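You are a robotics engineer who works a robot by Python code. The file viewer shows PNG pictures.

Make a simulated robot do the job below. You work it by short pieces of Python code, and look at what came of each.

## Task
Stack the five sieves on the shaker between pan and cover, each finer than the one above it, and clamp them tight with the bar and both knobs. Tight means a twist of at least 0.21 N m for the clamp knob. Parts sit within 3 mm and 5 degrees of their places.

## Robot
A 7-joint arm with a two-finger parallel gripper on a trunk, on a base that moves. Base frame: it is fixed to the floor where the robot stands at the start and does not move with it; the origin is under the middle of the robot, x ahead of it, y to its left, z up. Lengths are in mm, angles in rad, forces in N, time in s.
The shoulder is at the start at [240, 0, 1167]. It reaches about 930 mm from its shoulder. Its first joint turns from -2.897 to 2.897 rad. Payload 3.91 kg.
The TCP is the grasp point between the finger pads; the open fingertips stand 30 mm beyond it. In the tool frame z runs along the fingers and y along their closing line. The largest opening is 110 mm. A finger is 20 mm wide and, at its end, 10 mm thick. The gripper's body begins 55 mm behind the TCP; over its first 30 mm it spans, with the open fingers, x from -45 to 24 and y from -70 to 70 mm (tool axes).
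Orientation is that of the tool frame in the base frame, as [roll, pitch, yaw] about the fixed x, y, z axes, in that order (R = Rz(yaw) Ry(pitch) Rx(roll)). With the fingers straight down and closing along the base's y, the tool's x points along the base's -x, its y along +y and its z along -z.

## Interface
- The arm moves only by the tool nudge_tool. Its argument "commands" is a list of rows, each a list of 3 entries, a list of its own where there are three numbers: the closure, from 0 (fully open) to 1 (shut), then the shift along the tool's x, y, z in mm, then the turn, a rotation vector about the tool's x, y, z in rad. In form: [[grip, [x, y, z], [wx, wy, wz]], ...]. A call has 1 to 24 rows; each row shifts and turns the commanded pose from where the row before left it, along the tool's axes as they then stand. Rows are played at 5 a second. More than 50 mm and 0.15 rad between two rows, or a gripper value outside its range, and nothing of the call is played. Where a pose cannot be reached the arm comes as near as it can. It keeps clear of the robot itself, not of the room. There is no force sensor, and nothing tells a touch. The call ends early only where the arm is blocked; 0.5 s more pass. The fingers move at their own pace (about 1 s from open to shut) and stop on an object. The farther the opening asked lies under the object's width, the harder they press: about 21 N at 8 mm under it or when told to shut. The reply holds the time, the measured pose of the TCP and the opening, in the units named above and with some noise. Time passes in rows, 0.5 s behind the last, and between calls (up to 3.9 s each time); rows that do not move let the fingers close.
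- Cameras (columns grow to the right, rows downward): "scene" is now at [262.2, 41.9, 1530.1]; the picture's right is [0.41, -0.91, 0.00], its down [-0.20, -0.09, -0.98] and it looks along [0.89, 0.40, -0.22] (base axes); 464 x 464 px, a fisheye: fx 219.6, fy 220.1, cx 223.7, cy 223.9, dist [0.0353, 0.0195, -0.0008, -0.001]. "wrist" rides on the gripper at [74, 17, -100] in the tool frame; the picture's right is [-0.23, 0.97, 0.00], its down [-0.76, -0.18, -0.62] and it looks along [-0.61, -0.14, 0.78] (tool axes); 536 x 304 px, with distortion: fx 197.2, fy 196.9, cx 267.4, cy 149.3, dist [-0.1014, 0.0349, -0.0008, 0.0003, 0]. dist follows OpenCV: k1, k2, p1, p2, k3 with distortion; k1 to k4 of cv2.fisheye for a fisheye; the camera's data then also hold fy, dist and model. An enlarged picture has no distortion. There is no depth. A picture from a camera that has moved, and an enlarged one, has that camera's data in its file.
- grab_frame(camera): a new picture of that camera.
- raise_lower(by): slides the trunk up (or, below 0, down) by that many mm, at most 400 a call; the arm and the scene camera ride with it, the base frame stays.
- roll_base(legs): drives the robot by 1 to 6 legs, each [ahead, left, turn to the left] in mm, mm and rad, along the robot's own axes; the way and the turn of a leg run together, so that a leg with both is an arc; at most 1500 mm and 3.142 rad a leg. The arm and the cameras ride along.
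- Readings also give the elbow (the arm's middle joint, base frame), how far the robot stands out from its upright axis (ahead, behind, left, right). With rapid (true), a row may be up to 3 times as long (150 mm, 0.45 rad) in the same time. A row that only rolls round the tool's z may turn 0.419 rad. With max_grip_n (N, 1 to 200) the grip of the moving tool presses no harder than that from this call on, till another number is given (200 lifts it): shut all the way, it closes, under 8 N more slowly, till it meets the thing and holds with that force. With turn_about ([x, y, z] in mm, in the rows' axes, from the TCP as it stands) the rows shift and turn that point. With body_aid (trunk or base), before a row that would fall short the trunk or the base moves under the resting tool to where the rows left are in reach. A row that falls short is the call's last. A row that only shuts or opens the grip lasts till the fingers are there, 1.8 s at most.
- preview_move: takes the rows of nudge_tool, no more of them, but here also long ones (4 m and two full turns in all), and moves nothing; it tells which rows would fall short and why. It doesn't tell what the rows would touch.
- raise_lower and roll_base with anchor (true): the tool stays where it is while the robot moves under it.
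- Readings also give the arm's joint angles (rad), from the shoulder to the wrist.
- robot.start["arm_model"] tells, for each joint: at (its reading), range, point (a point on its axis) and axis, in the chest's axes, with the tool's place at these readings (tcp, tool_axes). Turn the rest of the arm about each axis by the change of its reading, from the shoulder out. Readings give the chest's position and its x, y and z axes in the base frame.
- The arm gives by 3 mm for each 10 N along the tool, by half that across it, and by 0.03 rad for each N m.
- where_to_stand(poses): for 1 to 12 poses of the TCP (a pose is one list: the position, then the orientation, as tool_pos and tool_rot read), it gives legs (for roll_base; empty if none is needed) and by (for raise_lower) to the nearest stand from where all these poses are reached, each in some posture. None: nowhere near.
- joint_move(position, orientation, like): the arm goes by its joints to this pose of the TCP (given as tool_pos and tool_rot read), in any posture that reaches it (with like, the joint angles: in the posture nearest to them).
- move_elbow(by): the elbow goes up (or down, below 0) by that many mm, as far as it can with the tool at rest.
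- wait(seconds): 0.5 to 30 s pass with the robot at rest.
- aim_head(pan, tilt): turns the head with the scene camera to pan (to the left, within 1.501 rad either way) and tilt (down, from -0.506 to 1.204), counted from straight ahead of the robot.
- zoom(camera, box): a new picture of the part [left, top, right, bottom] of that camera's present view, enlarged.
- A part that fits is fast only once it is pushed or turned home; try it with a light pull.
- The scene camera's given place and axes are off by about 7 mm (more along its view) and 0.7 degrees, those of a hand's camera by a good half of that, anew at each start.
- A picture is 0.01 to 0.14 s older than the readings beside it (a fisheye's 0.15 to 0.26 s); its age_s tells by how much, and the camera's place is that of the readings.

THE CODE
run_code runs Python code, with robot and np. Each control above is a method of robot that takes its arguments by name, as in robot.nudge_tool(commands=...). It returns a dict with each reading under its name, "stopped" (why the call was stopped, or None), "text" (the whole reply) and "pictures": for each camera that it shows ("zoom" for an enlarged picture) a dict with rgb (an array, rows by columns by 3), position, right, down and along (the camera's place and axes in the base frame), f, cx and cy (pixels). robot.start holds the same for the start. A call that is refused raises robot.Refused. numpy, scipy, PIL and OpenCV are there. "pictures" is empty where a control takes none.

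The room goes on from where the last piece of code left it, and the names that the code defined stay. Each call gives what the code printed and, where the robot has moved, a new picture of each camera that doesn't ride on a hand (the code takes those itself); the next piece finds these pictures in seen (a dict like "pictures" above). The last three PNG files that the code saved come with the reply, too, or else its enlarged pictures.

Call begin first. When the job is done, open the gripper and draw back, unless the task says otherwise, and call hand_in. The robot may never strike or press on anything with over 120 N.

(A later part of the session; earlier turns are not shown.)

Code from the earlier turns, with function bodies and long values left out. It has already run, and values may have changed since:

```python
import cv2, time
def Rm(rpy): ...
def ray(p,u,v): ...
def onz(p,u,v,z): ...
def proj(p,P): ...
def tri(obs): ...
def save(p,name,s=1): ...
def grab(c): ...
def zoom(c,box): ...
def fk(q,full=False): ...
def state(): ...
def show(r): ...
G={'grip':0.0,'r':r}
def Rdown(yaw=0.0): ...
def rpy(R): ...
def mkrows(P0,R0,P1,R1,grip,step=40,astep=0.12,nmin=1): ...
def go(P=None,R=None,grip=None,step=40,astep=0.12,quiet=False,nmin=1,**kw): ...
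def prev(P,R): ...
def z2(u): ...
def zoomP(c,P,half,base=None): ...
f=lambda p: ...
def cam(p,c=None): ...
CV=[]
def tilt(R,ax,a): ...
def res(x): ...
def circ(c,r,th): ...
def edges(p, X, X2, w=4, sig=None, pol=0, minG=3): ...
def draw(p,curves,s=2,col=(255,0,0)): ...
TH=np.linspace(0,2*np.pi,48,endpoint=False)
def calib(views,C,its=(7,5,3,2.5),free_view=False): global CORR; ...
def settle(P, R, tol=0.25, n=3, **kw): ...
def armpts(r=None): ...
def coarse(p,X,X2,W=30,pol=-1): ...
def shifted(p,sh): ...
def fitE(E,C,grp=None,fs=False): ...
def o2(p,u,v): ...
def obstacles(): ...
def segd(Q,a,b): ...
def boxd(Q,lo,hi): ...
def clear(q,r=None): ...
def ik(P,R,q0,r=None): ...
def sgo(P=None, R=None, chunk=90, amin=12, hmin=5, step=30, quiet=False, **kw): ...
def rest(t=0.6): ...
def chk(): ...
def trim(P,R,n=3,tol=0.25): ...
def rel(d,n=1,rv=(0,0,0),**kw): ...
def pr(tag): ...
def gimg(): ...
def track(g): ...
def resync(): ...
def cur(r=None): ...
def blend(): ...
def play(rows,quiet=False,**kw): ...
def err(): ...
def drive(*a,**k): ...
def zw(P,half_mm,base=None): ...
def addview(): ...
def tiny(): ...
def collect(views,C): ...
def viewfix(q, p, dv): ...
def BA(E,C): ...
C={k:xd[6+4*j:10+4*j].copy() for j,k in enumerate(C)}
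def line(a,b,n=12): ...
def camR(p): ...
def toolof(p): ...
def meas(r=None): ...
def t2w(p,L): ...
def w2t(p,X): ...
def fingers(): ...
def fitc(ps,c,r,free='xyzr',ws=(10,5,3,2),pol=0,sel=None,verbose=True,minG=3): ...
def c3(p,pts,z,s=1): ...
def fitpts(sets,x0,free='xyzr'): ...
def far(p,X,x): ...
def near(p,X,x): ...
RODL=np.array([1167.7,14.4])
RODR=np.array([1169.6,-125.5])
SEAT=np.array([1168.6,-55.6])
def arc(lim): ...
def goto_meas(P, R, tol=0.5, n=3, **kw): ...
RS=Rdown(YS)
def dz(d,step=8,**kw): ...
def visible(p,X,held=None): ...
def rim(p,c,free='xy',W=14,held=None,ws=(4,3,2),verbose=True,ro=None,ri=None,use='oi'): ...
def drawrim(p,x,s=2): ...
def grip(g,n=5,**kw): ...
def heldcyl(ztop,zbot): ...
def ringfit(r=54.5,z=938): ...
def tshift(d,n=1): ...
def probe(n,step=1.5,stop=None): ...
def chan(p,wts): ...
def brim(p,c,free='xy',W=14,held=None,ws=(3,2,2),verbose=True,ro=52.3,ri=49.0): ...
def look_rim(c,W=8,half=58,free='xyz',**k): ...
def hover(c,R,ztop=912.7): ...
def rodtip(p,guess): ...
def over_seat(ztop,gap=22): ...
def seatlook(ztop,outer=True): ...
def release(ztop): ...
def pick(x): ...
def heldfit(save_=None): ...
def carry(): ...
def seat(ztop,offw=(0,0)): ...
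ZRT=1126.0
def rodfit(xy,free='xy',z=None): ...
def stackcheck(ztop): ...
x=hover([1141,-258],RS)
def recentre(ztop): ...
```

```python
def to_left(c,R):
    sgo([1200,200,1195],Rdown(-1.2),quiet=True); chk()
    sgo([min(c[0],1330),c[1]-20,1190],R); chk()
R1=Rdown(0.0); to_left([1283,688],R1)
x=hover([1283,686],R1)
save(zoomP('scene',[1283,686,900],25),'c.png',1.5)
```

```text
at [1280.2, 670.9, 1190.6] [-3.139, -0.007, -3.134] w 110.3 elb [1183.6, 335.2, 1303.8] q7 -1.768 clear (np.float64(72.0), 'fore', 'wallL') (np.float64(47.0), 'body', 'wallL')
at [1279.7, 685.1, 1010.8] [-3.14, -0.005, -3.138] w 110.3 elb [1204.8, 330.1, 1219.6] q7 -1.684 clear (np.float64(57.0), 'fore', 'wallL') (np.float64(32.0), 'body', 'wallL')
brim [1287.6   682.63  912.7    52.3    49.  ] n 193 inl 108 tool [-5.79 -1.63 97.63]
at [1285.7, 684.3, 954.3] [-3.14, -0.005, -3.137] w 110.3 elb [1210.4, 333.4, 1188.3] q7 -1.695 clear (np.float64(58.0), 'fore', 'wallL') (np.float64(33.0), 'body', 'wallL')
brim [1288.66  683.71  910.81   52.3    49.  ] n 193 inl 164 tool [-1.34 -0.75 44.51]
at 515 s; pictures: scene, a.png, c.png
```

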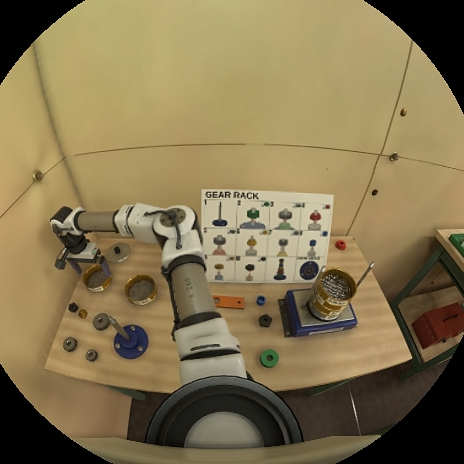

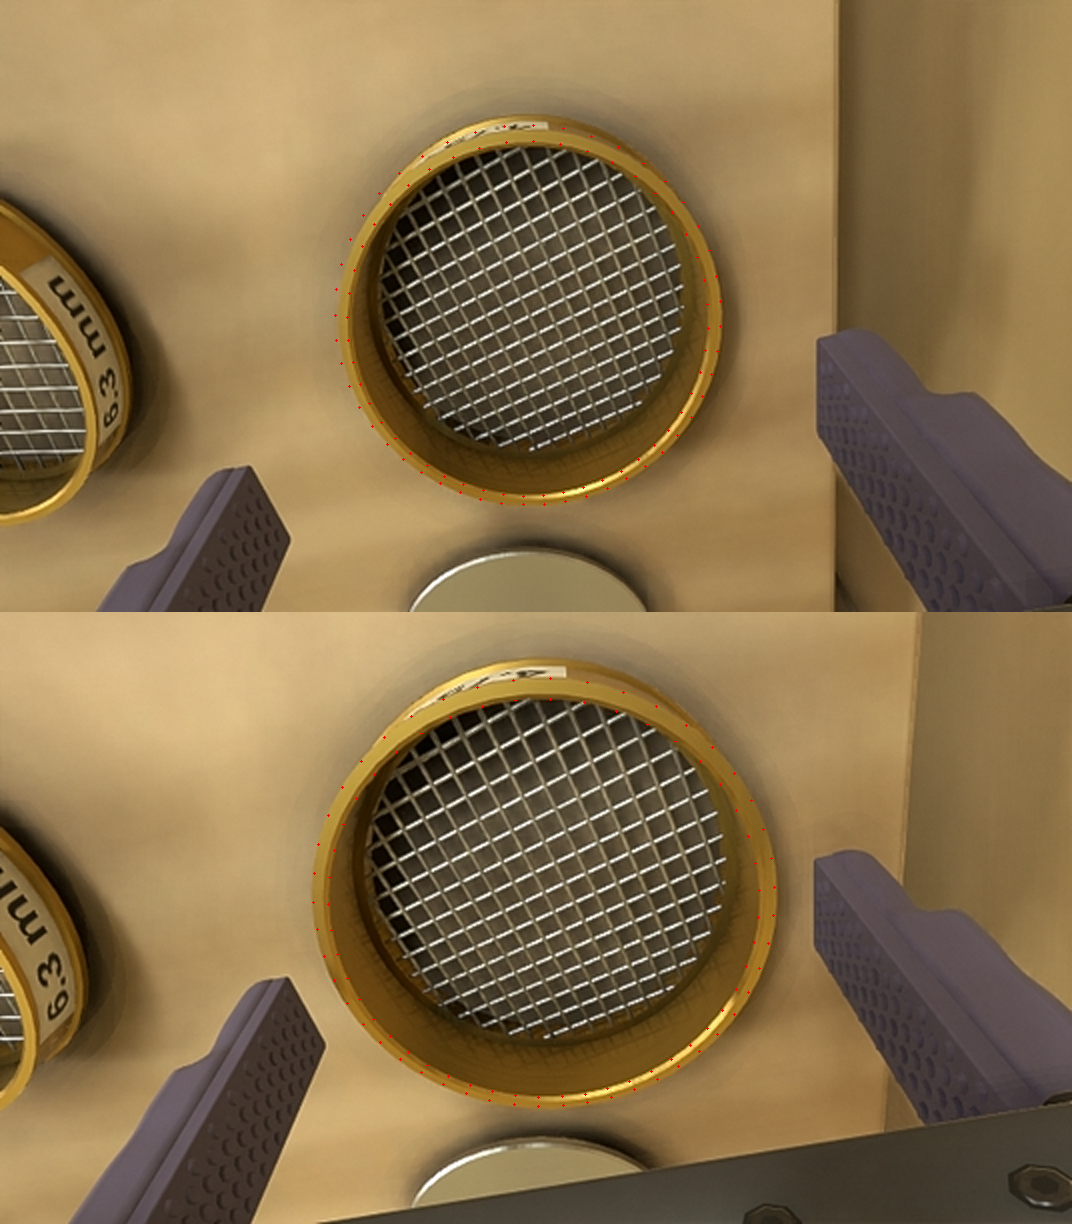

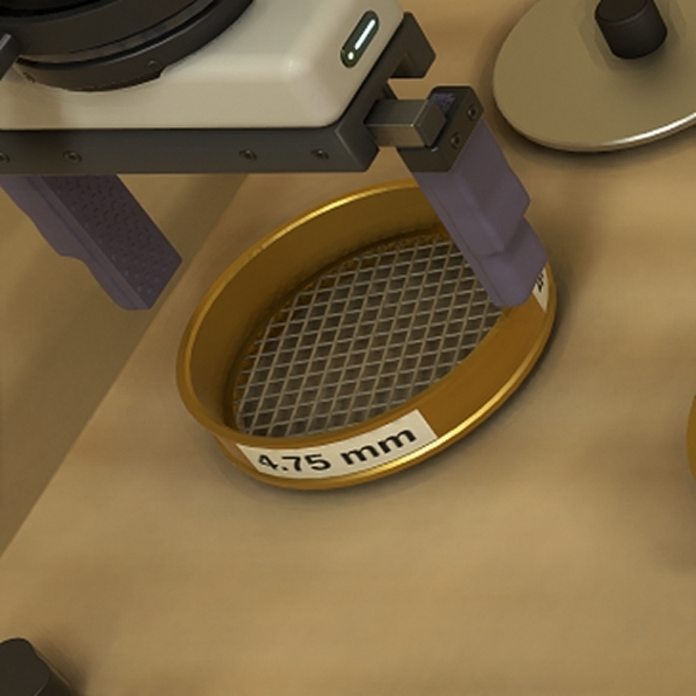

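```python
pick(x)
def carry():
    Pc,Rc=cur(); sgo([*Pc[:2],1060],Rc,step=20,quiet=True); chk()
    sgo([min(Pc[0],1300),min(Pc[1],600),1195],Rc,step=25,quiet=True); chk()
    sgo([1200,200,1195],Rdown(-1.2),step=25); chk()
carry(); over_seat(1048.3); o=heldfit('a.png')
```

```text
brim [1288.12  683.89  911.8    52.42   48.55] n 194 inl 173 tool [-0.8  -0.57 43.52]
brim [1286.3   683.27  911.8    51.79   48.04] n 194 inl 191 tool [ 1.06 -0.48 35.44]
brim [1286.39  684.    911.8    51.83   47.94] n 194 inl 180 tool [ 1.2  -0.37 36.25]
brim [1287.78  683.78  911.8    52.07   48.13] n 194 inl 176 tool [-0.63  0.07 38.05]
brim [1286.15  684.04  911.8    52.21   48.3 ] n 194 inl 182 tool [-0.81  0.87 28.22]
at [1287.105  681.09   919.395] (array([-0.2, -2.1,  1.5]), [-0.0016, 0.0042, 0.003])
width 104.2
brim [1285.04  683.29  911.8    51.52   47.75] n 121 inl 108 tool [0.66 0.58 6.36]
brim [1285.47  685.1   941.62   51.68   47.75] n 122 inl 106 tool [0.75 0.62 6.36]
held [0.75  0.621 6.359] 104.2
at [1195.0, 200.6, 1194.6] [3.139, -0.001, 1.939] w 104.2 elb [975.5, -71.8, 1308.6] q7 -0.974 clear (np.float64(136.0), 'upper', 'rodL') (np.float64(168.0), 'body', 'rodL')
at [1164.1, -57.0, 1190.4] [-3.141, -0.001, 1.151] w 104.2 elb [818.1, -95.0, 1297.0] q7 -0.953 clear (np.float64(152.0), 'wrist', 'rodL') (np.float64(116.0), 'body', 'rodR')
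circle [1167.55  -56.04  938.5    55.  ] n 38 inl 35 med 0.06
(array([-0.34, -0.36, -0.78]), [0.0005, -0.0003, 0.001])
at [1166.9, -54.1, 1107.0] [-3.141, -0.001, 1.153] w 104.2 elb [812.7, -101.9, 1257.8] q7 -0.916 clear (np.float64(85.0), 'wrist', 'rodL') (np.float64(37.0), 'body', 'rodR')
brim [1167.91  -54.98 1101.22   52.98   48.41] n 105 inl 85 tool [0.03 1.04 6.36]
brim [1167.73  -55.21 1100.75   52.3    48.6 ] n 109 inl 68 tool [-0.25  0.97  6.82]
circle [1166.68  -55.18 1077.72   52.3 ] n 30 inl 23 med 0.13
lower bead [-0.65  0.01 29.86]
at 548 s; pictures: scene, b.png, c.png, a.png
```

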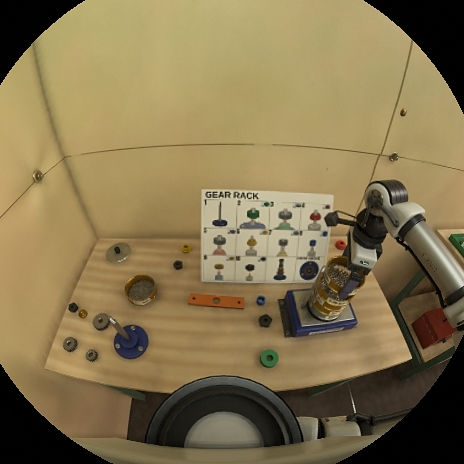

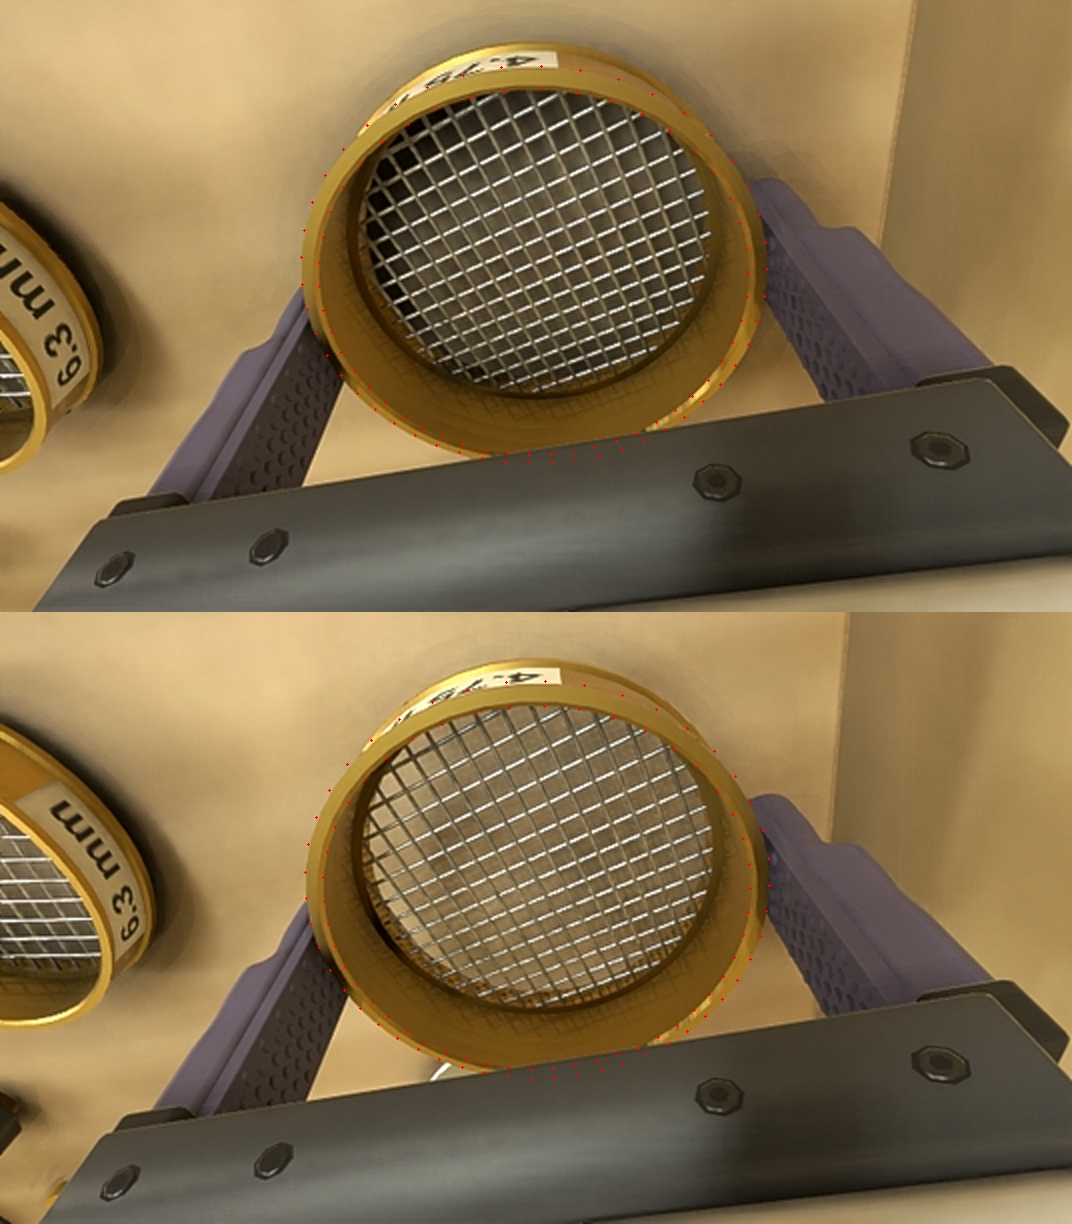

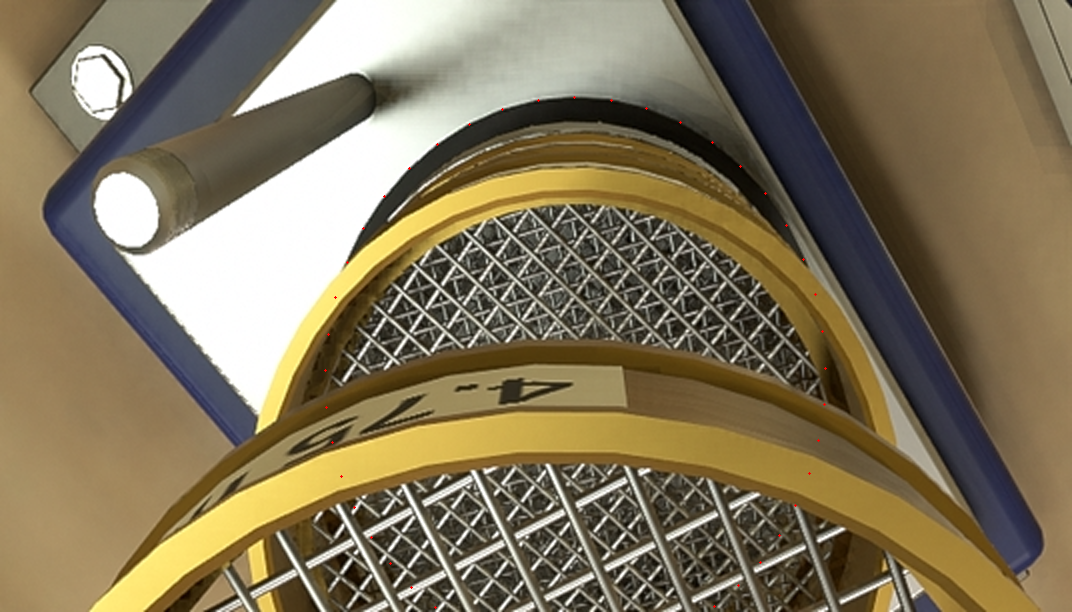

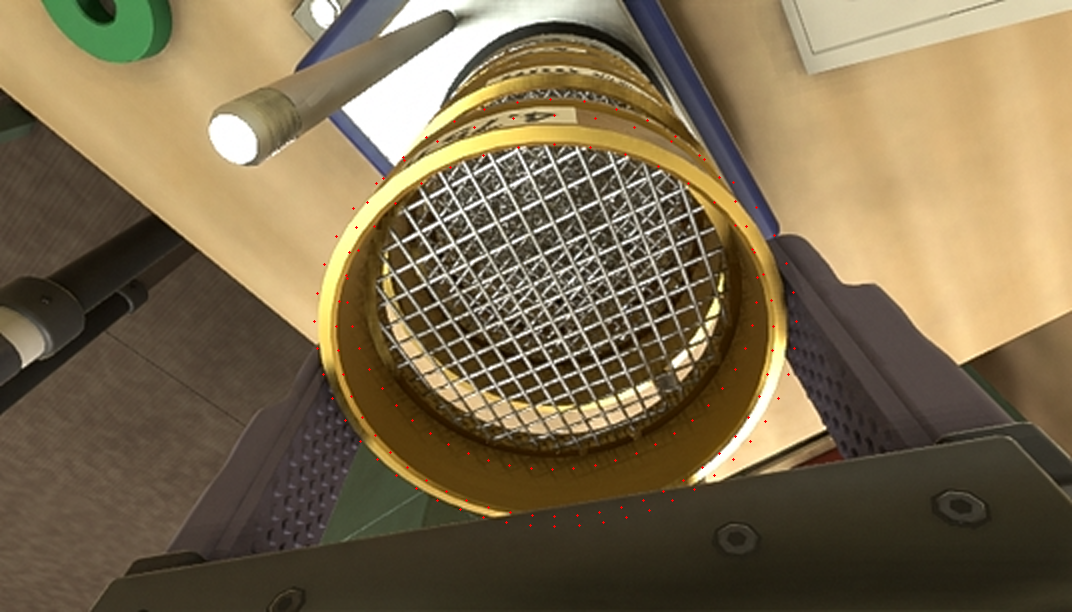

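```python
G['held']=np.array([-0.4,0,7.3])
ok=seat(1048.3,(-0.2,-0.2))
if ok:
    recentre(1048.3); release(1073.7); stackcheck(1073.3)
```

```text
circle [1168.08  -55.33  938.5    55.  ] n 42 inl 37 med 0.1
targets in tool [[-0.22, 1.37, 59.27]] held [-0.4  0.   7.3]
circle [1168.2   -55.13  938.5    55.  ] n 42 inl 38 med 0.1
targets in tool [[-0.31, 0.35, 44.29]] held [-0.4  0.   7.3]
[(1088.6, 1.3), (1087.9, 2.3)] [1168.223  -54.647 1087.936] (array([-1.9,  1.4,  1.5]), [-0.0027, 0.0051, -0.0016])
expected 1079.8999999999999
at 553 s; pictures: scene, b.png, a.png
```

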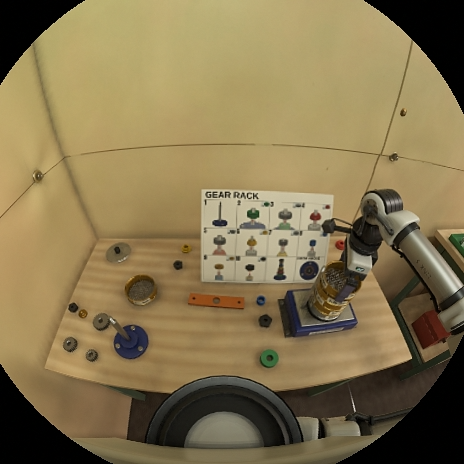

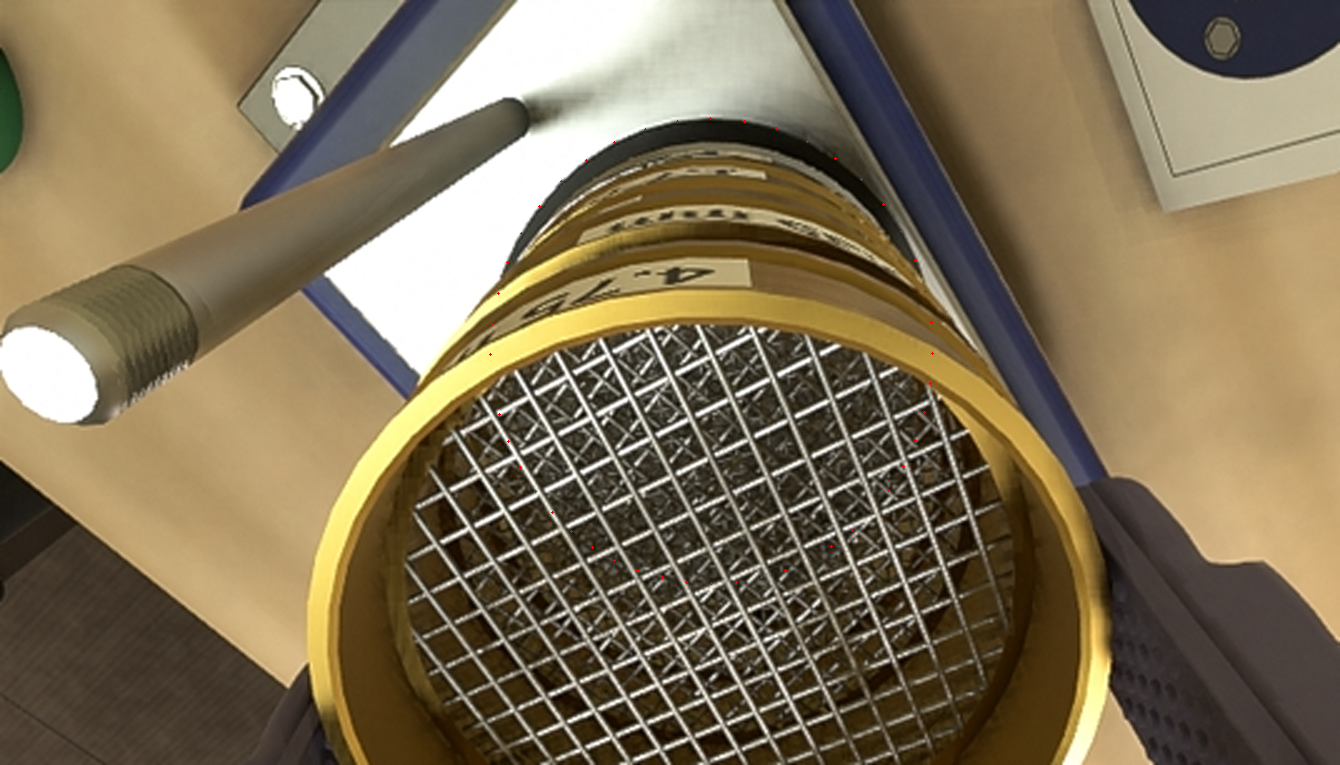

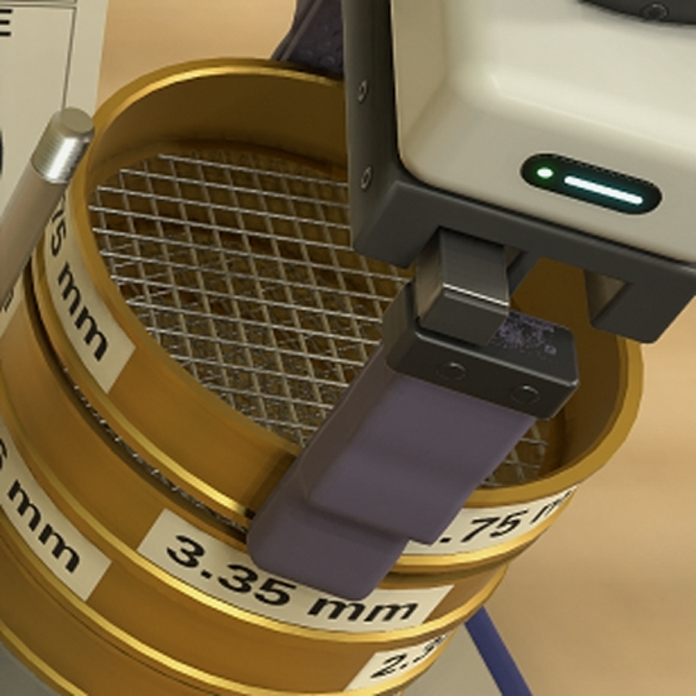

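```python
def probe(n,step=1.5,stop=None):
    offs=[meas()[0][2]-cur()[0][2]]; log=[]
    for i in range(n):
        dz(-step,2)
        if G['bad']: break
        rest(0.5); P,R=meas(); o=P[2]-cur()[0][2]; lag=o-np.median(offs+[0.0]); offs.append(o); log.append((round(P[2],1),round(lag,1)))
        if stop and len(log)>=3 and lag>stop and abs(log[-1][0]-log[-3][0])<1.3: break
        if lag>5: break
    print([(float(a),float(b)) for a,b in log],meas()[0],err())
probe(10,1.6,stop=2.0)
if abs(meas()[0][2]-1080.3)<2:
    recentre(1048.3); release(1073.7); stackcheck(1073.3)
```

```text
[(1085.1, -0.4), (1083.1, -0.4), (1082.5, 0.8), (1082.5, 2.2)] [1167.901  -54.851 1082.528] (array([-2.3,  1.2,  2.5]), [-0.0015, 0.0043, -0.0033])
at 557 s; pictures: scene
```

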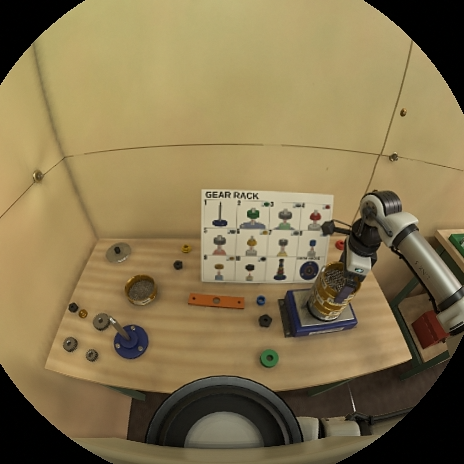

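```python
save(zoomP('scene',[*SEAT,1050],20),'a.png',2)
dz(-1.6,2); rest(); print(meas()[0],err())
save(zoomP('scene',[*SEAT,1050],20),'c.png',2)
o=heldfit(); seatlook(1048.3,False)
```

```text
[1167.91   -54.855 1082.526] (array([-2.3,  1.2,  4.1]), [-0.0015, 0.0042, -0.0033])
brim [1168.48  -55.74 1075.23   53.62   48.83] n 96 inl 77 tool [-0.56  0.9   7.3 ]
brim [1168.08  -55.5  1074.1    52.3    48.6 ] n 107 inl 87 tool [-0.51  0.43  8.42]
circle [1168.69  -55.65 1051.73   52.3 ] n 30 inl 20 med 0.16
lower bead [-0.35  1.09 30.8 ]
circle [1167.9   -54.96  938.5    55.  ] n 42 inl 37 med 0.11
targets in tool [[-0.04, 0.09, 34.23]] held [-0.4  0.   7.3]
at 558 s; pictures: scene, a.png, c.png, b.png
```

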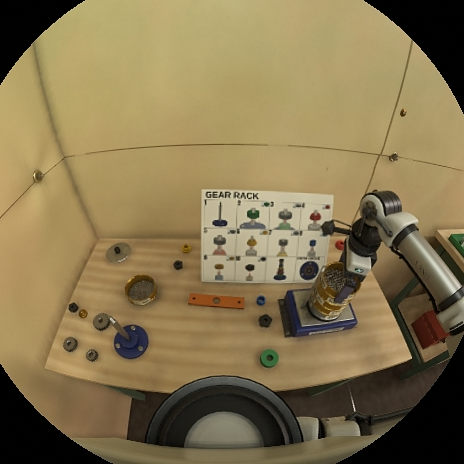

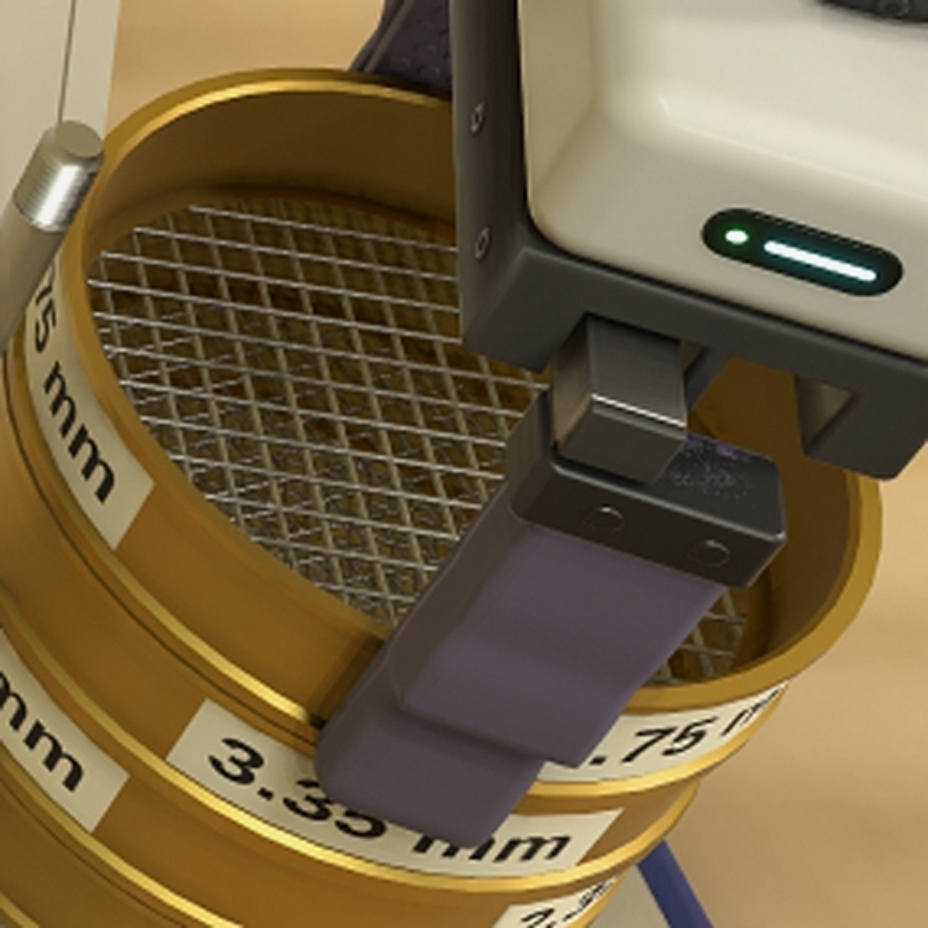

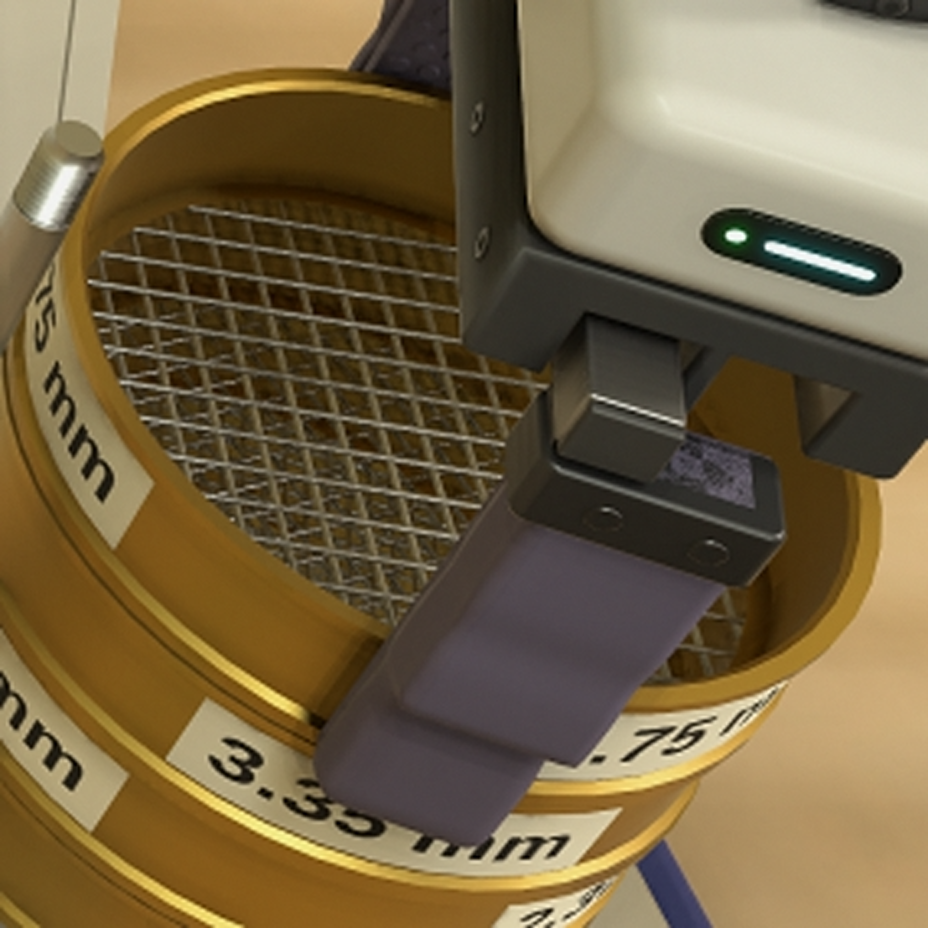

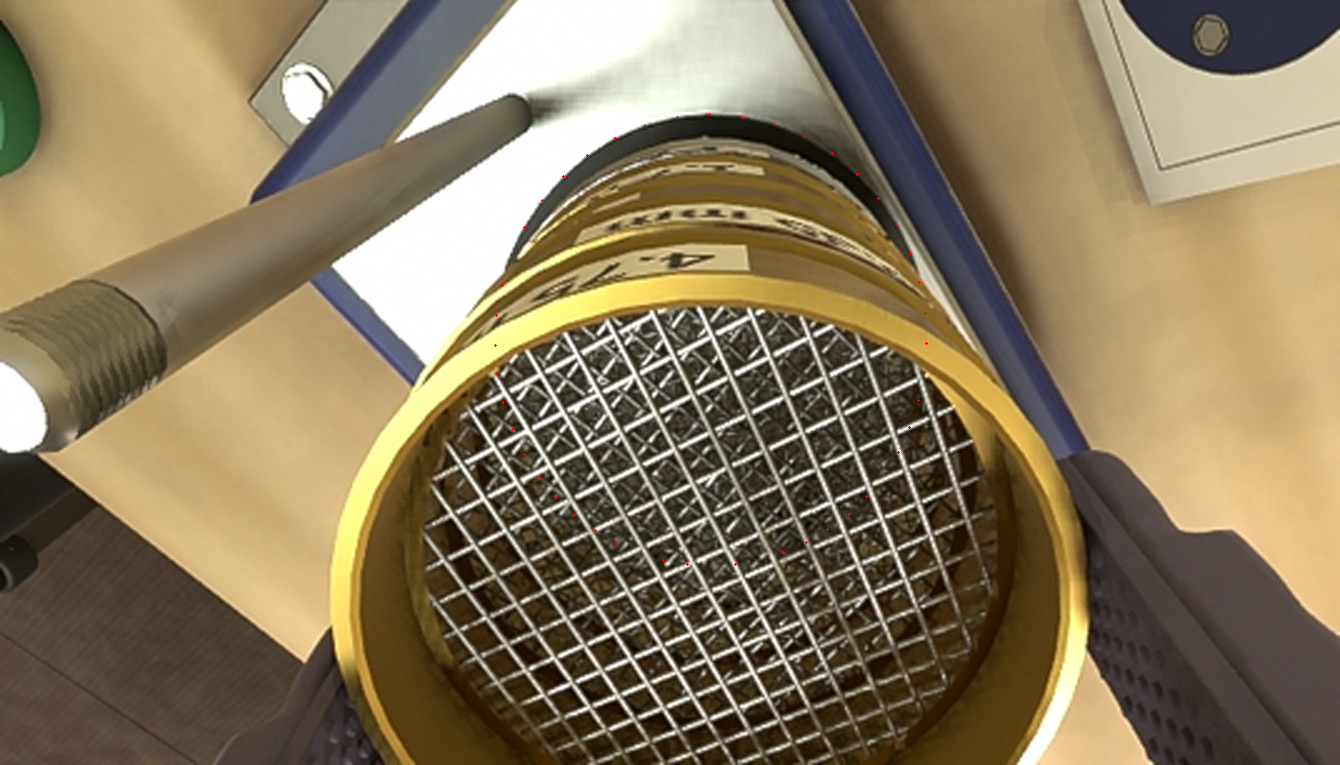

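```python
dz(1,2); release(1073.7); stackcheck(1073.3)
save(zoomP('scene',[*SEAT,1030],26),'a.png',2)
```

```text
width 110.0
brim [1169.29  -56.41 1076.57   52.3    49.  ] n 165 inl 134 tool [-0.7  -0.19 46.48]
circle [1169.01  -55.55  938.5    55.  ] n 42 inl 38 med 0.1
top rim off ring [ 0.28 -0.86] z 1076.6
circle [1167.46   14.39 1126.      3.01] n 120 inl 120 med 0.01
circle [1169.17 -126.01 1126.      3.04] n 120 inl 120 med 0.02
brim [1167.06  -57.55 1073.3    52.45   49.81] n 179 inl 124 tool [ -2.53  -0.31 121.72]
rods [1167.459   14.387] [1169.17  -126.009] 140.40739098998725 top rim off rods [-1.26 -1.74]
at 565 s; pictures: scene, b.png, c.png, a.png
```

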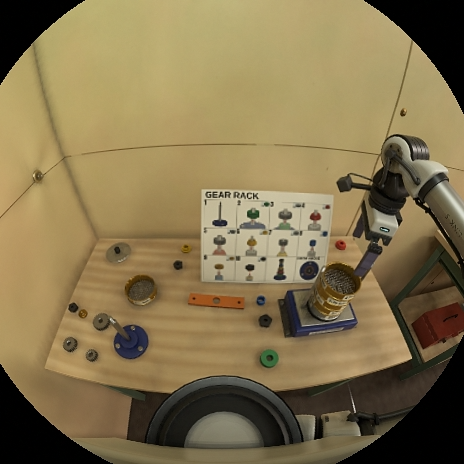

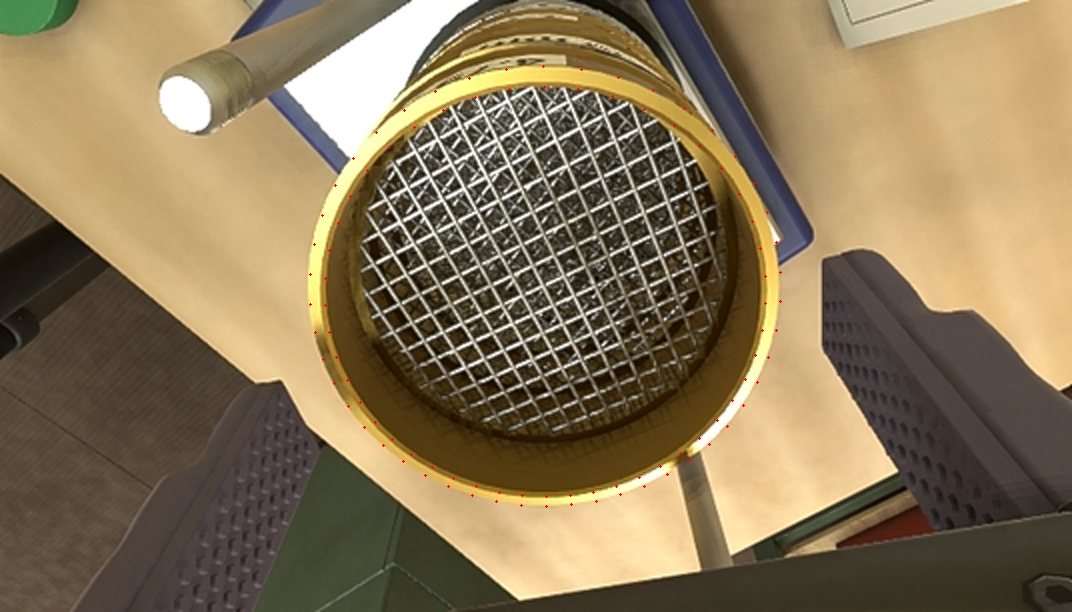

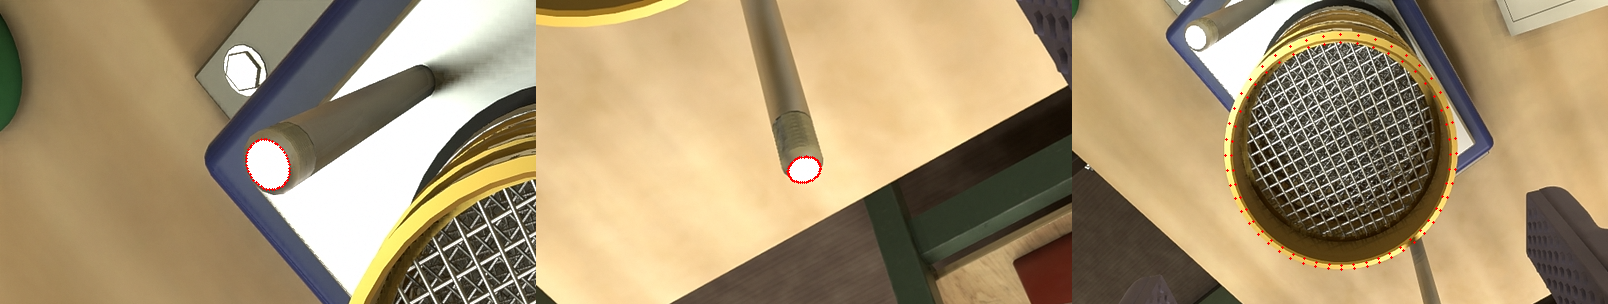

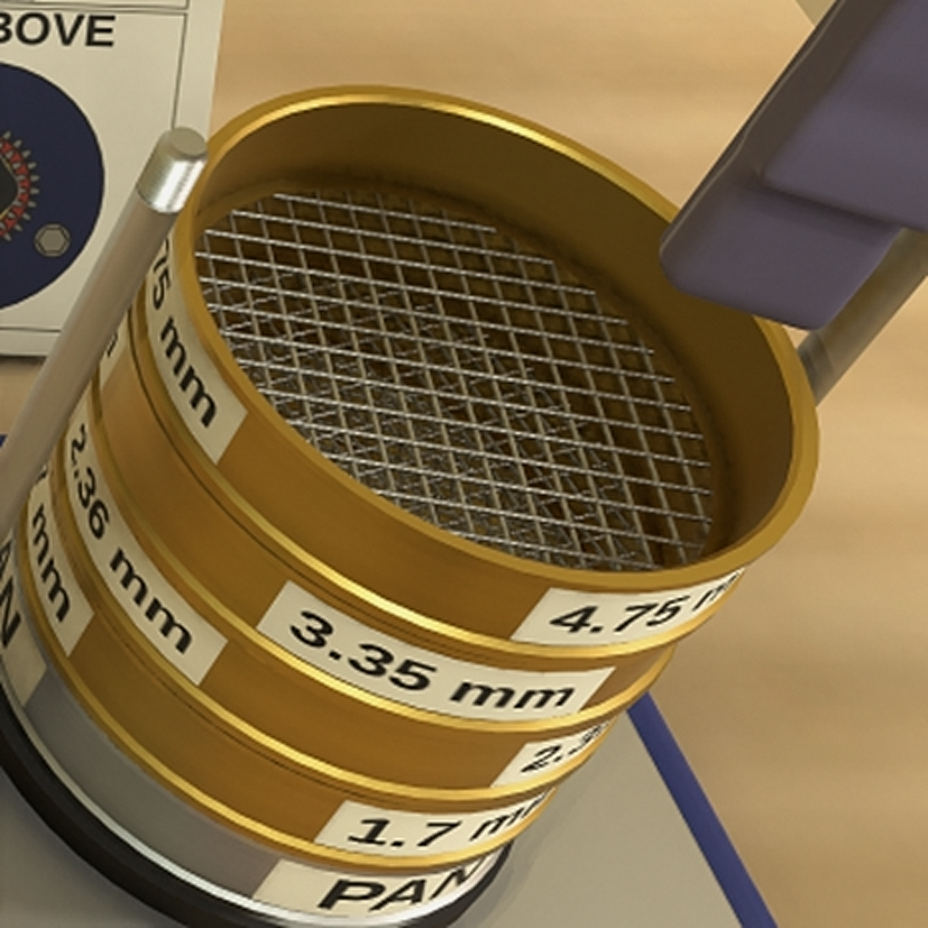

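```python
R1=Rdown(0.0)
to_left([1170,690],R1); sgo([1170,680,1100],R1); chk(); rest(); blend()
kA1=zw([1158,736,900],26)
sgo([1200,680,1020],R1); chk(); rest(); blend(); kA2=zw([1158,736,900],26)
sgo([1330,480,1060],Rdown(-0.2)); chk(); rest(); blend(); kB1=zw([1362,398,900],26)
sgo([1370,470,990],Rdown(-0.2)); chk(); rest(); blend(); kB2=zw([1362,398,900],26)
def topdown(p,c,z,half=28,ppm=8):
    g=np.arange(-half,half,1/ppm); Y,X=np.meshgrid(c[1]-g,c[0]-g)
    uv=proj(cam(p),np.c_[X.ravel(),Y.ravel(),np.full(X.size,z)]).astype(np.float32)
    return cv2.remap(p['rgb'],uv[:,0].reshape(X.shape),uv[:,1].reshape(X.shape),cv2.INTER_CUBIC)
save(np.vstack([np.hstack([topdown(kA1,[1158,736],900.2),topdown(kB1,[1362,398],900.2),topdown(CV[14]['kC'],C['kC'],900.2)]),np.hstack([topdown(kA2,[1158,736],900.2),topdown(kB2,[1362,398],900.2),topdown(CV[32]['kC'],C['kC'],900.2)])]),'a.png')
```

```text
at [1167.9, 669.2, 1190.3] [-3.141, -0.001, 3.135] w 110.0 elb [1186.8, 319.0, 1310.1] q7 -1.426 clear (np.float64(73.0), 'fore', 'wallL') (np.float64(49.0), 'body', 'wallL')
at [1168.4, 679.0, 1099.1] [3.136, -0.002, 3.136] w 110.0 elb [1203.0, 319.2, 1265.2] q7 -1.386 clear (np.float64(63.0), 'wrist', 'wallL') (np.float64(39.0), 'body', 'wallL')
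at [1200.1, 682.0, 1021.0] [3.138, -0.002, 3.136] w 110.0 elb [1210.5, 320.5, 1227.9] q7 -1.445 clear (np.float64(60.0), 'wrist', 'wallL') (np.float64(36.0), 'body', 'wallL')
at [1329.3, 480.3, 1058.1] [3.136, 0.0, 2.941] w 110.0 elb [1199.3, 140.5, 1240.8] q7 -1.641 clear (np.float64(105.0), 'upper', 'rodL') (np.float64(101.0), 'body', 'card')
at [1369.1, 470.8, 989.9] [3.138, 0.0, 2.942] w 110.0 elb [1205.8, 145.8, 1205.3] q7 -1.738 clear (np.float64(87.0), 'fore', 'card') (np.float64(74.0), 'body', 'card')
at 584 s; pictures: scene, a.png
```

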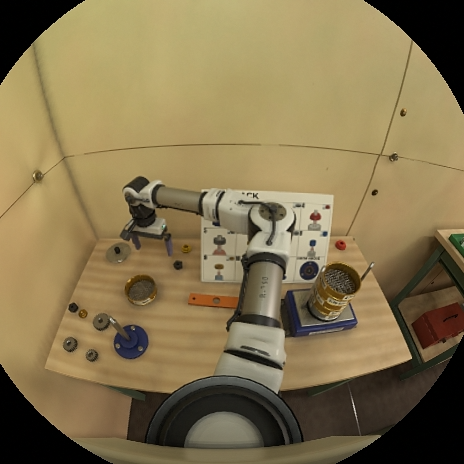

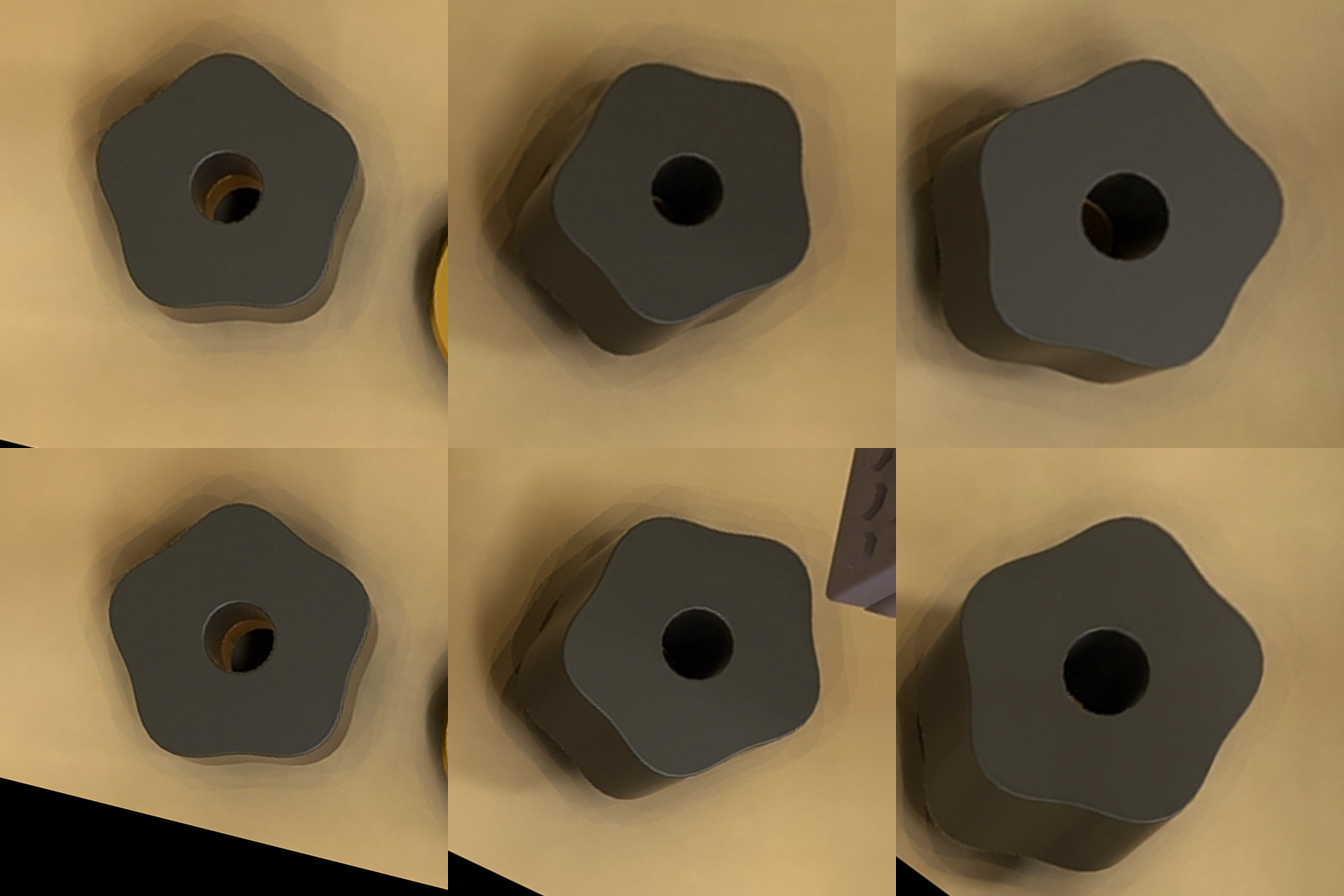

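```python
sgo([1330,490,1060],Rdown(-0.5)); chk()
R1=Rdown(-0.5)
x=hover([1253,508],R1)
save(zoomP('scene',[1253,508,900],25),'c.png',1.5)
```

```text
at [1329.8, 492.4, 1059.9] [3.14, 0.002, 2.638] w 110.0 elb [1202.0, 154.0, 1250.1] q7 -1.339 clear (np.float64(117.0), 'upper', 'rodL') (np.float64(103.0), 'body', 'wallB')
at [1251.0, 507.7, 1008.9] [3.141, -0.002, 2.643] w 110.0 elb [1202.6, 151.1, 1234.3] q7 -1.11 clear (np.float64(106.0), 'upper', 'rodL') (np.float64(117.0), 'cam', 'post')
brim [1254.53  506.53  912.7    52.3    49.  ] n 194 inl 97 tool [-1.57 -0.53 97.84]
at [1253.3, 507.9, 953.9] [3.141, -0.002, 2.643] w 110.0 elb [1210.3, 153.6, 1207.4] q7 -1.101 clear (np.float64(94.0), 'link4', 'rodL') (np.float64(97.0), 'cam', 'post')
brim [1254.79  506.78  911.27   52.3    49.  ] n 191 inl 139 tool [-0.45 -1.31 43.79]
at 590 s; pictures: scene, a.png, c.png
```

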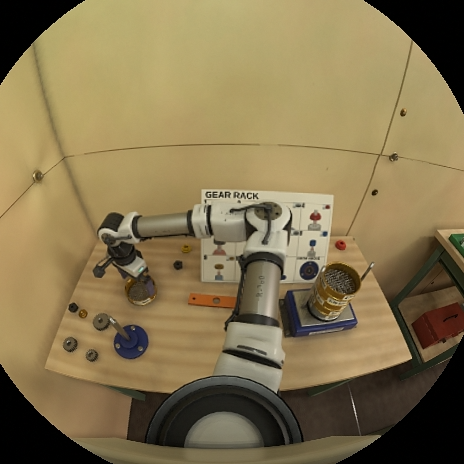

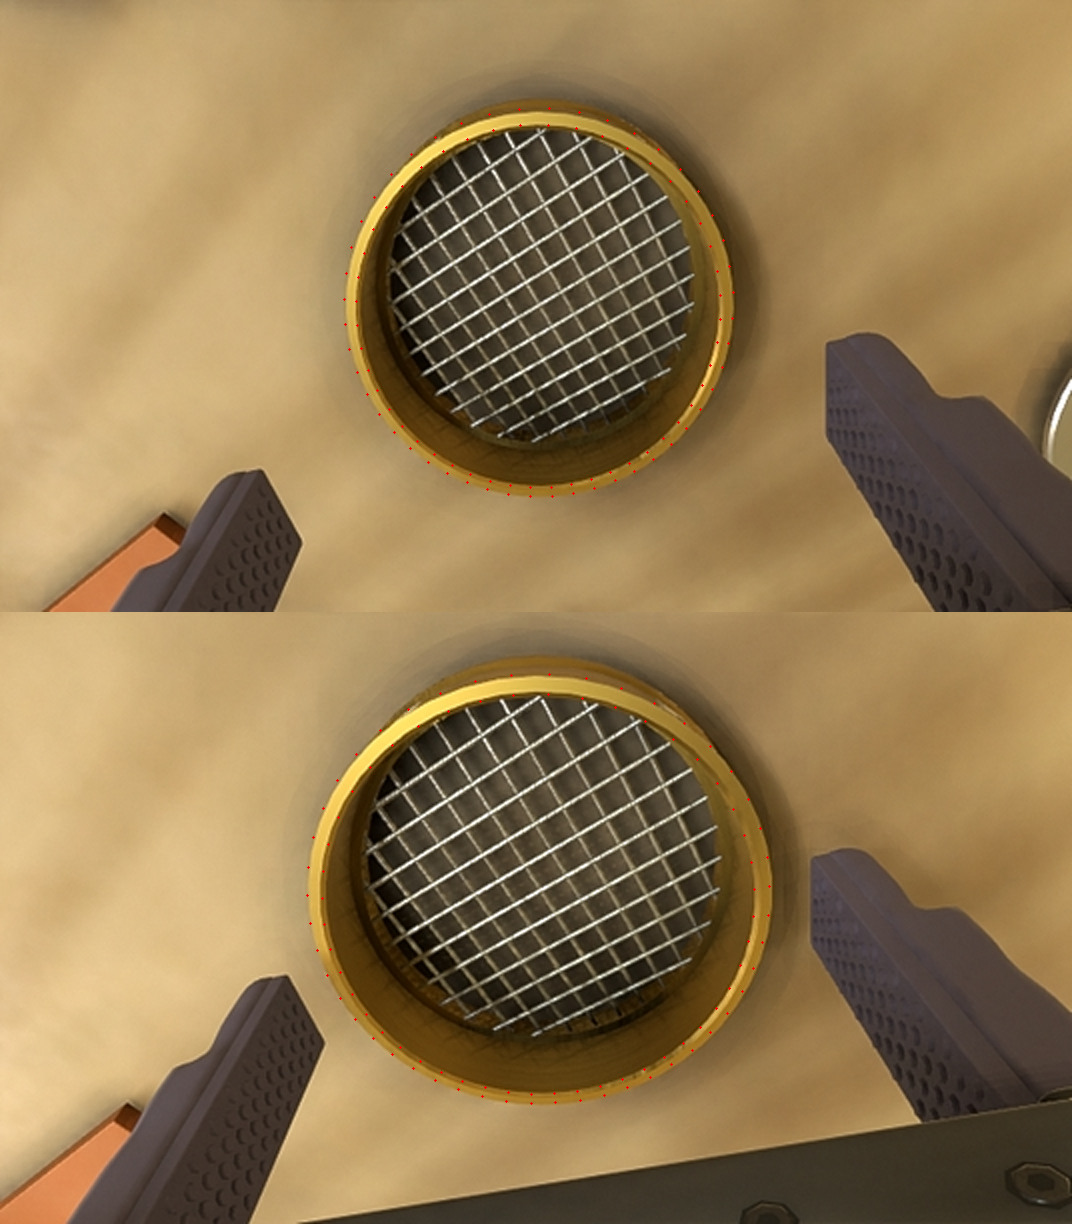

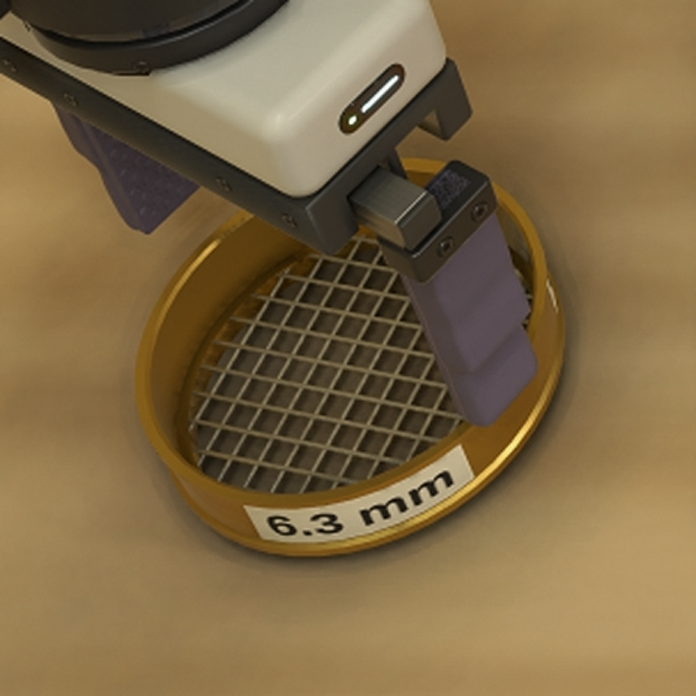

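```python
pick(x); carry(); over_seat(1075.5); o=heldfit('a.png')
```

```text
brim [1254.55  507.01  911.8    52.18   48.8 ] n 189 inl 141 tool [-0.13 -1.23 43.26]
brim [1253.4   506.84  911.8    52.46   48.47] n 188 inl 155 tool [ 0.82  0.55 37.  ]
brim [1253.32  506.7   911.8    52.45   48.25] n 173 inl 144 tool [ 0.3   1.05 25.55]
at [1254.25   507.306  920.44 ] (array([0.3, 0.7, 2.1]), [-0.0016, -0.0009, 0.0017])
width 104.5
brim [1254.89  506.66  911.8    52.73   49.42] n 106 inl 82 tool [-0.81 -0.34  8.75]
brim [1255.24  506.62  939.57   52.7    49.59] n 102 inl 82 tool [-1.04 -0.46  8.75]
held [-1.036 -0.456  8.753] 104.5
at [1199.0, 201.5, 1194.5] [3.14, -0.003, 1.944] w 104.5 elb [980.6, -71.8, 1300.5] q7 -0.96 clear (np.float64(122.0), 'upper', 'rodL') (np.float64(169.0), 'body', 'rodL')
at [1166.5, -55.3, 1190.0] [-3.138, 0.002, 1.149] w 104.5 elb [822.3, -96.4, 1289.3] q7 -0.941 clear (np.float64(151.0), 'wrist', 'rodL') (np.float64(115.0), 'body', 'rodR')
circle [1170.2   -56.35  938.5    55.  ] n 38 inl 35 med 0.08
(array([-0.13, -0.32,  0.18]), [-0.0009, 0.0014, 0.0017])
at [1166.9, -55.2, 1137.8] [-3.14, 0.0, 1.151] w 104.5 elb [815.7, -101.3, 1263.6] q7 -0.922 clear (np.float64(113.0), 'wrist', 'rodL') (np.float64(65.0), 'body', 'rodR')
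brim [1168.94  -56.55 1128.6    51.96   48.82] n 106 inl 86 tool [-0.67  0.3   8.75]
brim [1169.18  -56.36 1128.86   52.3    48.6 ] n 100 inl 83 tool [-0.39  0.43  8.49]
circle [1168.53  -56.59 1105.1    52.3 ] n 30 inl 25 med 0.18
lower bead [-0.87 -0.06 32.25]
at 614 s; pictures: scene, b.png, c.png, a.png
```

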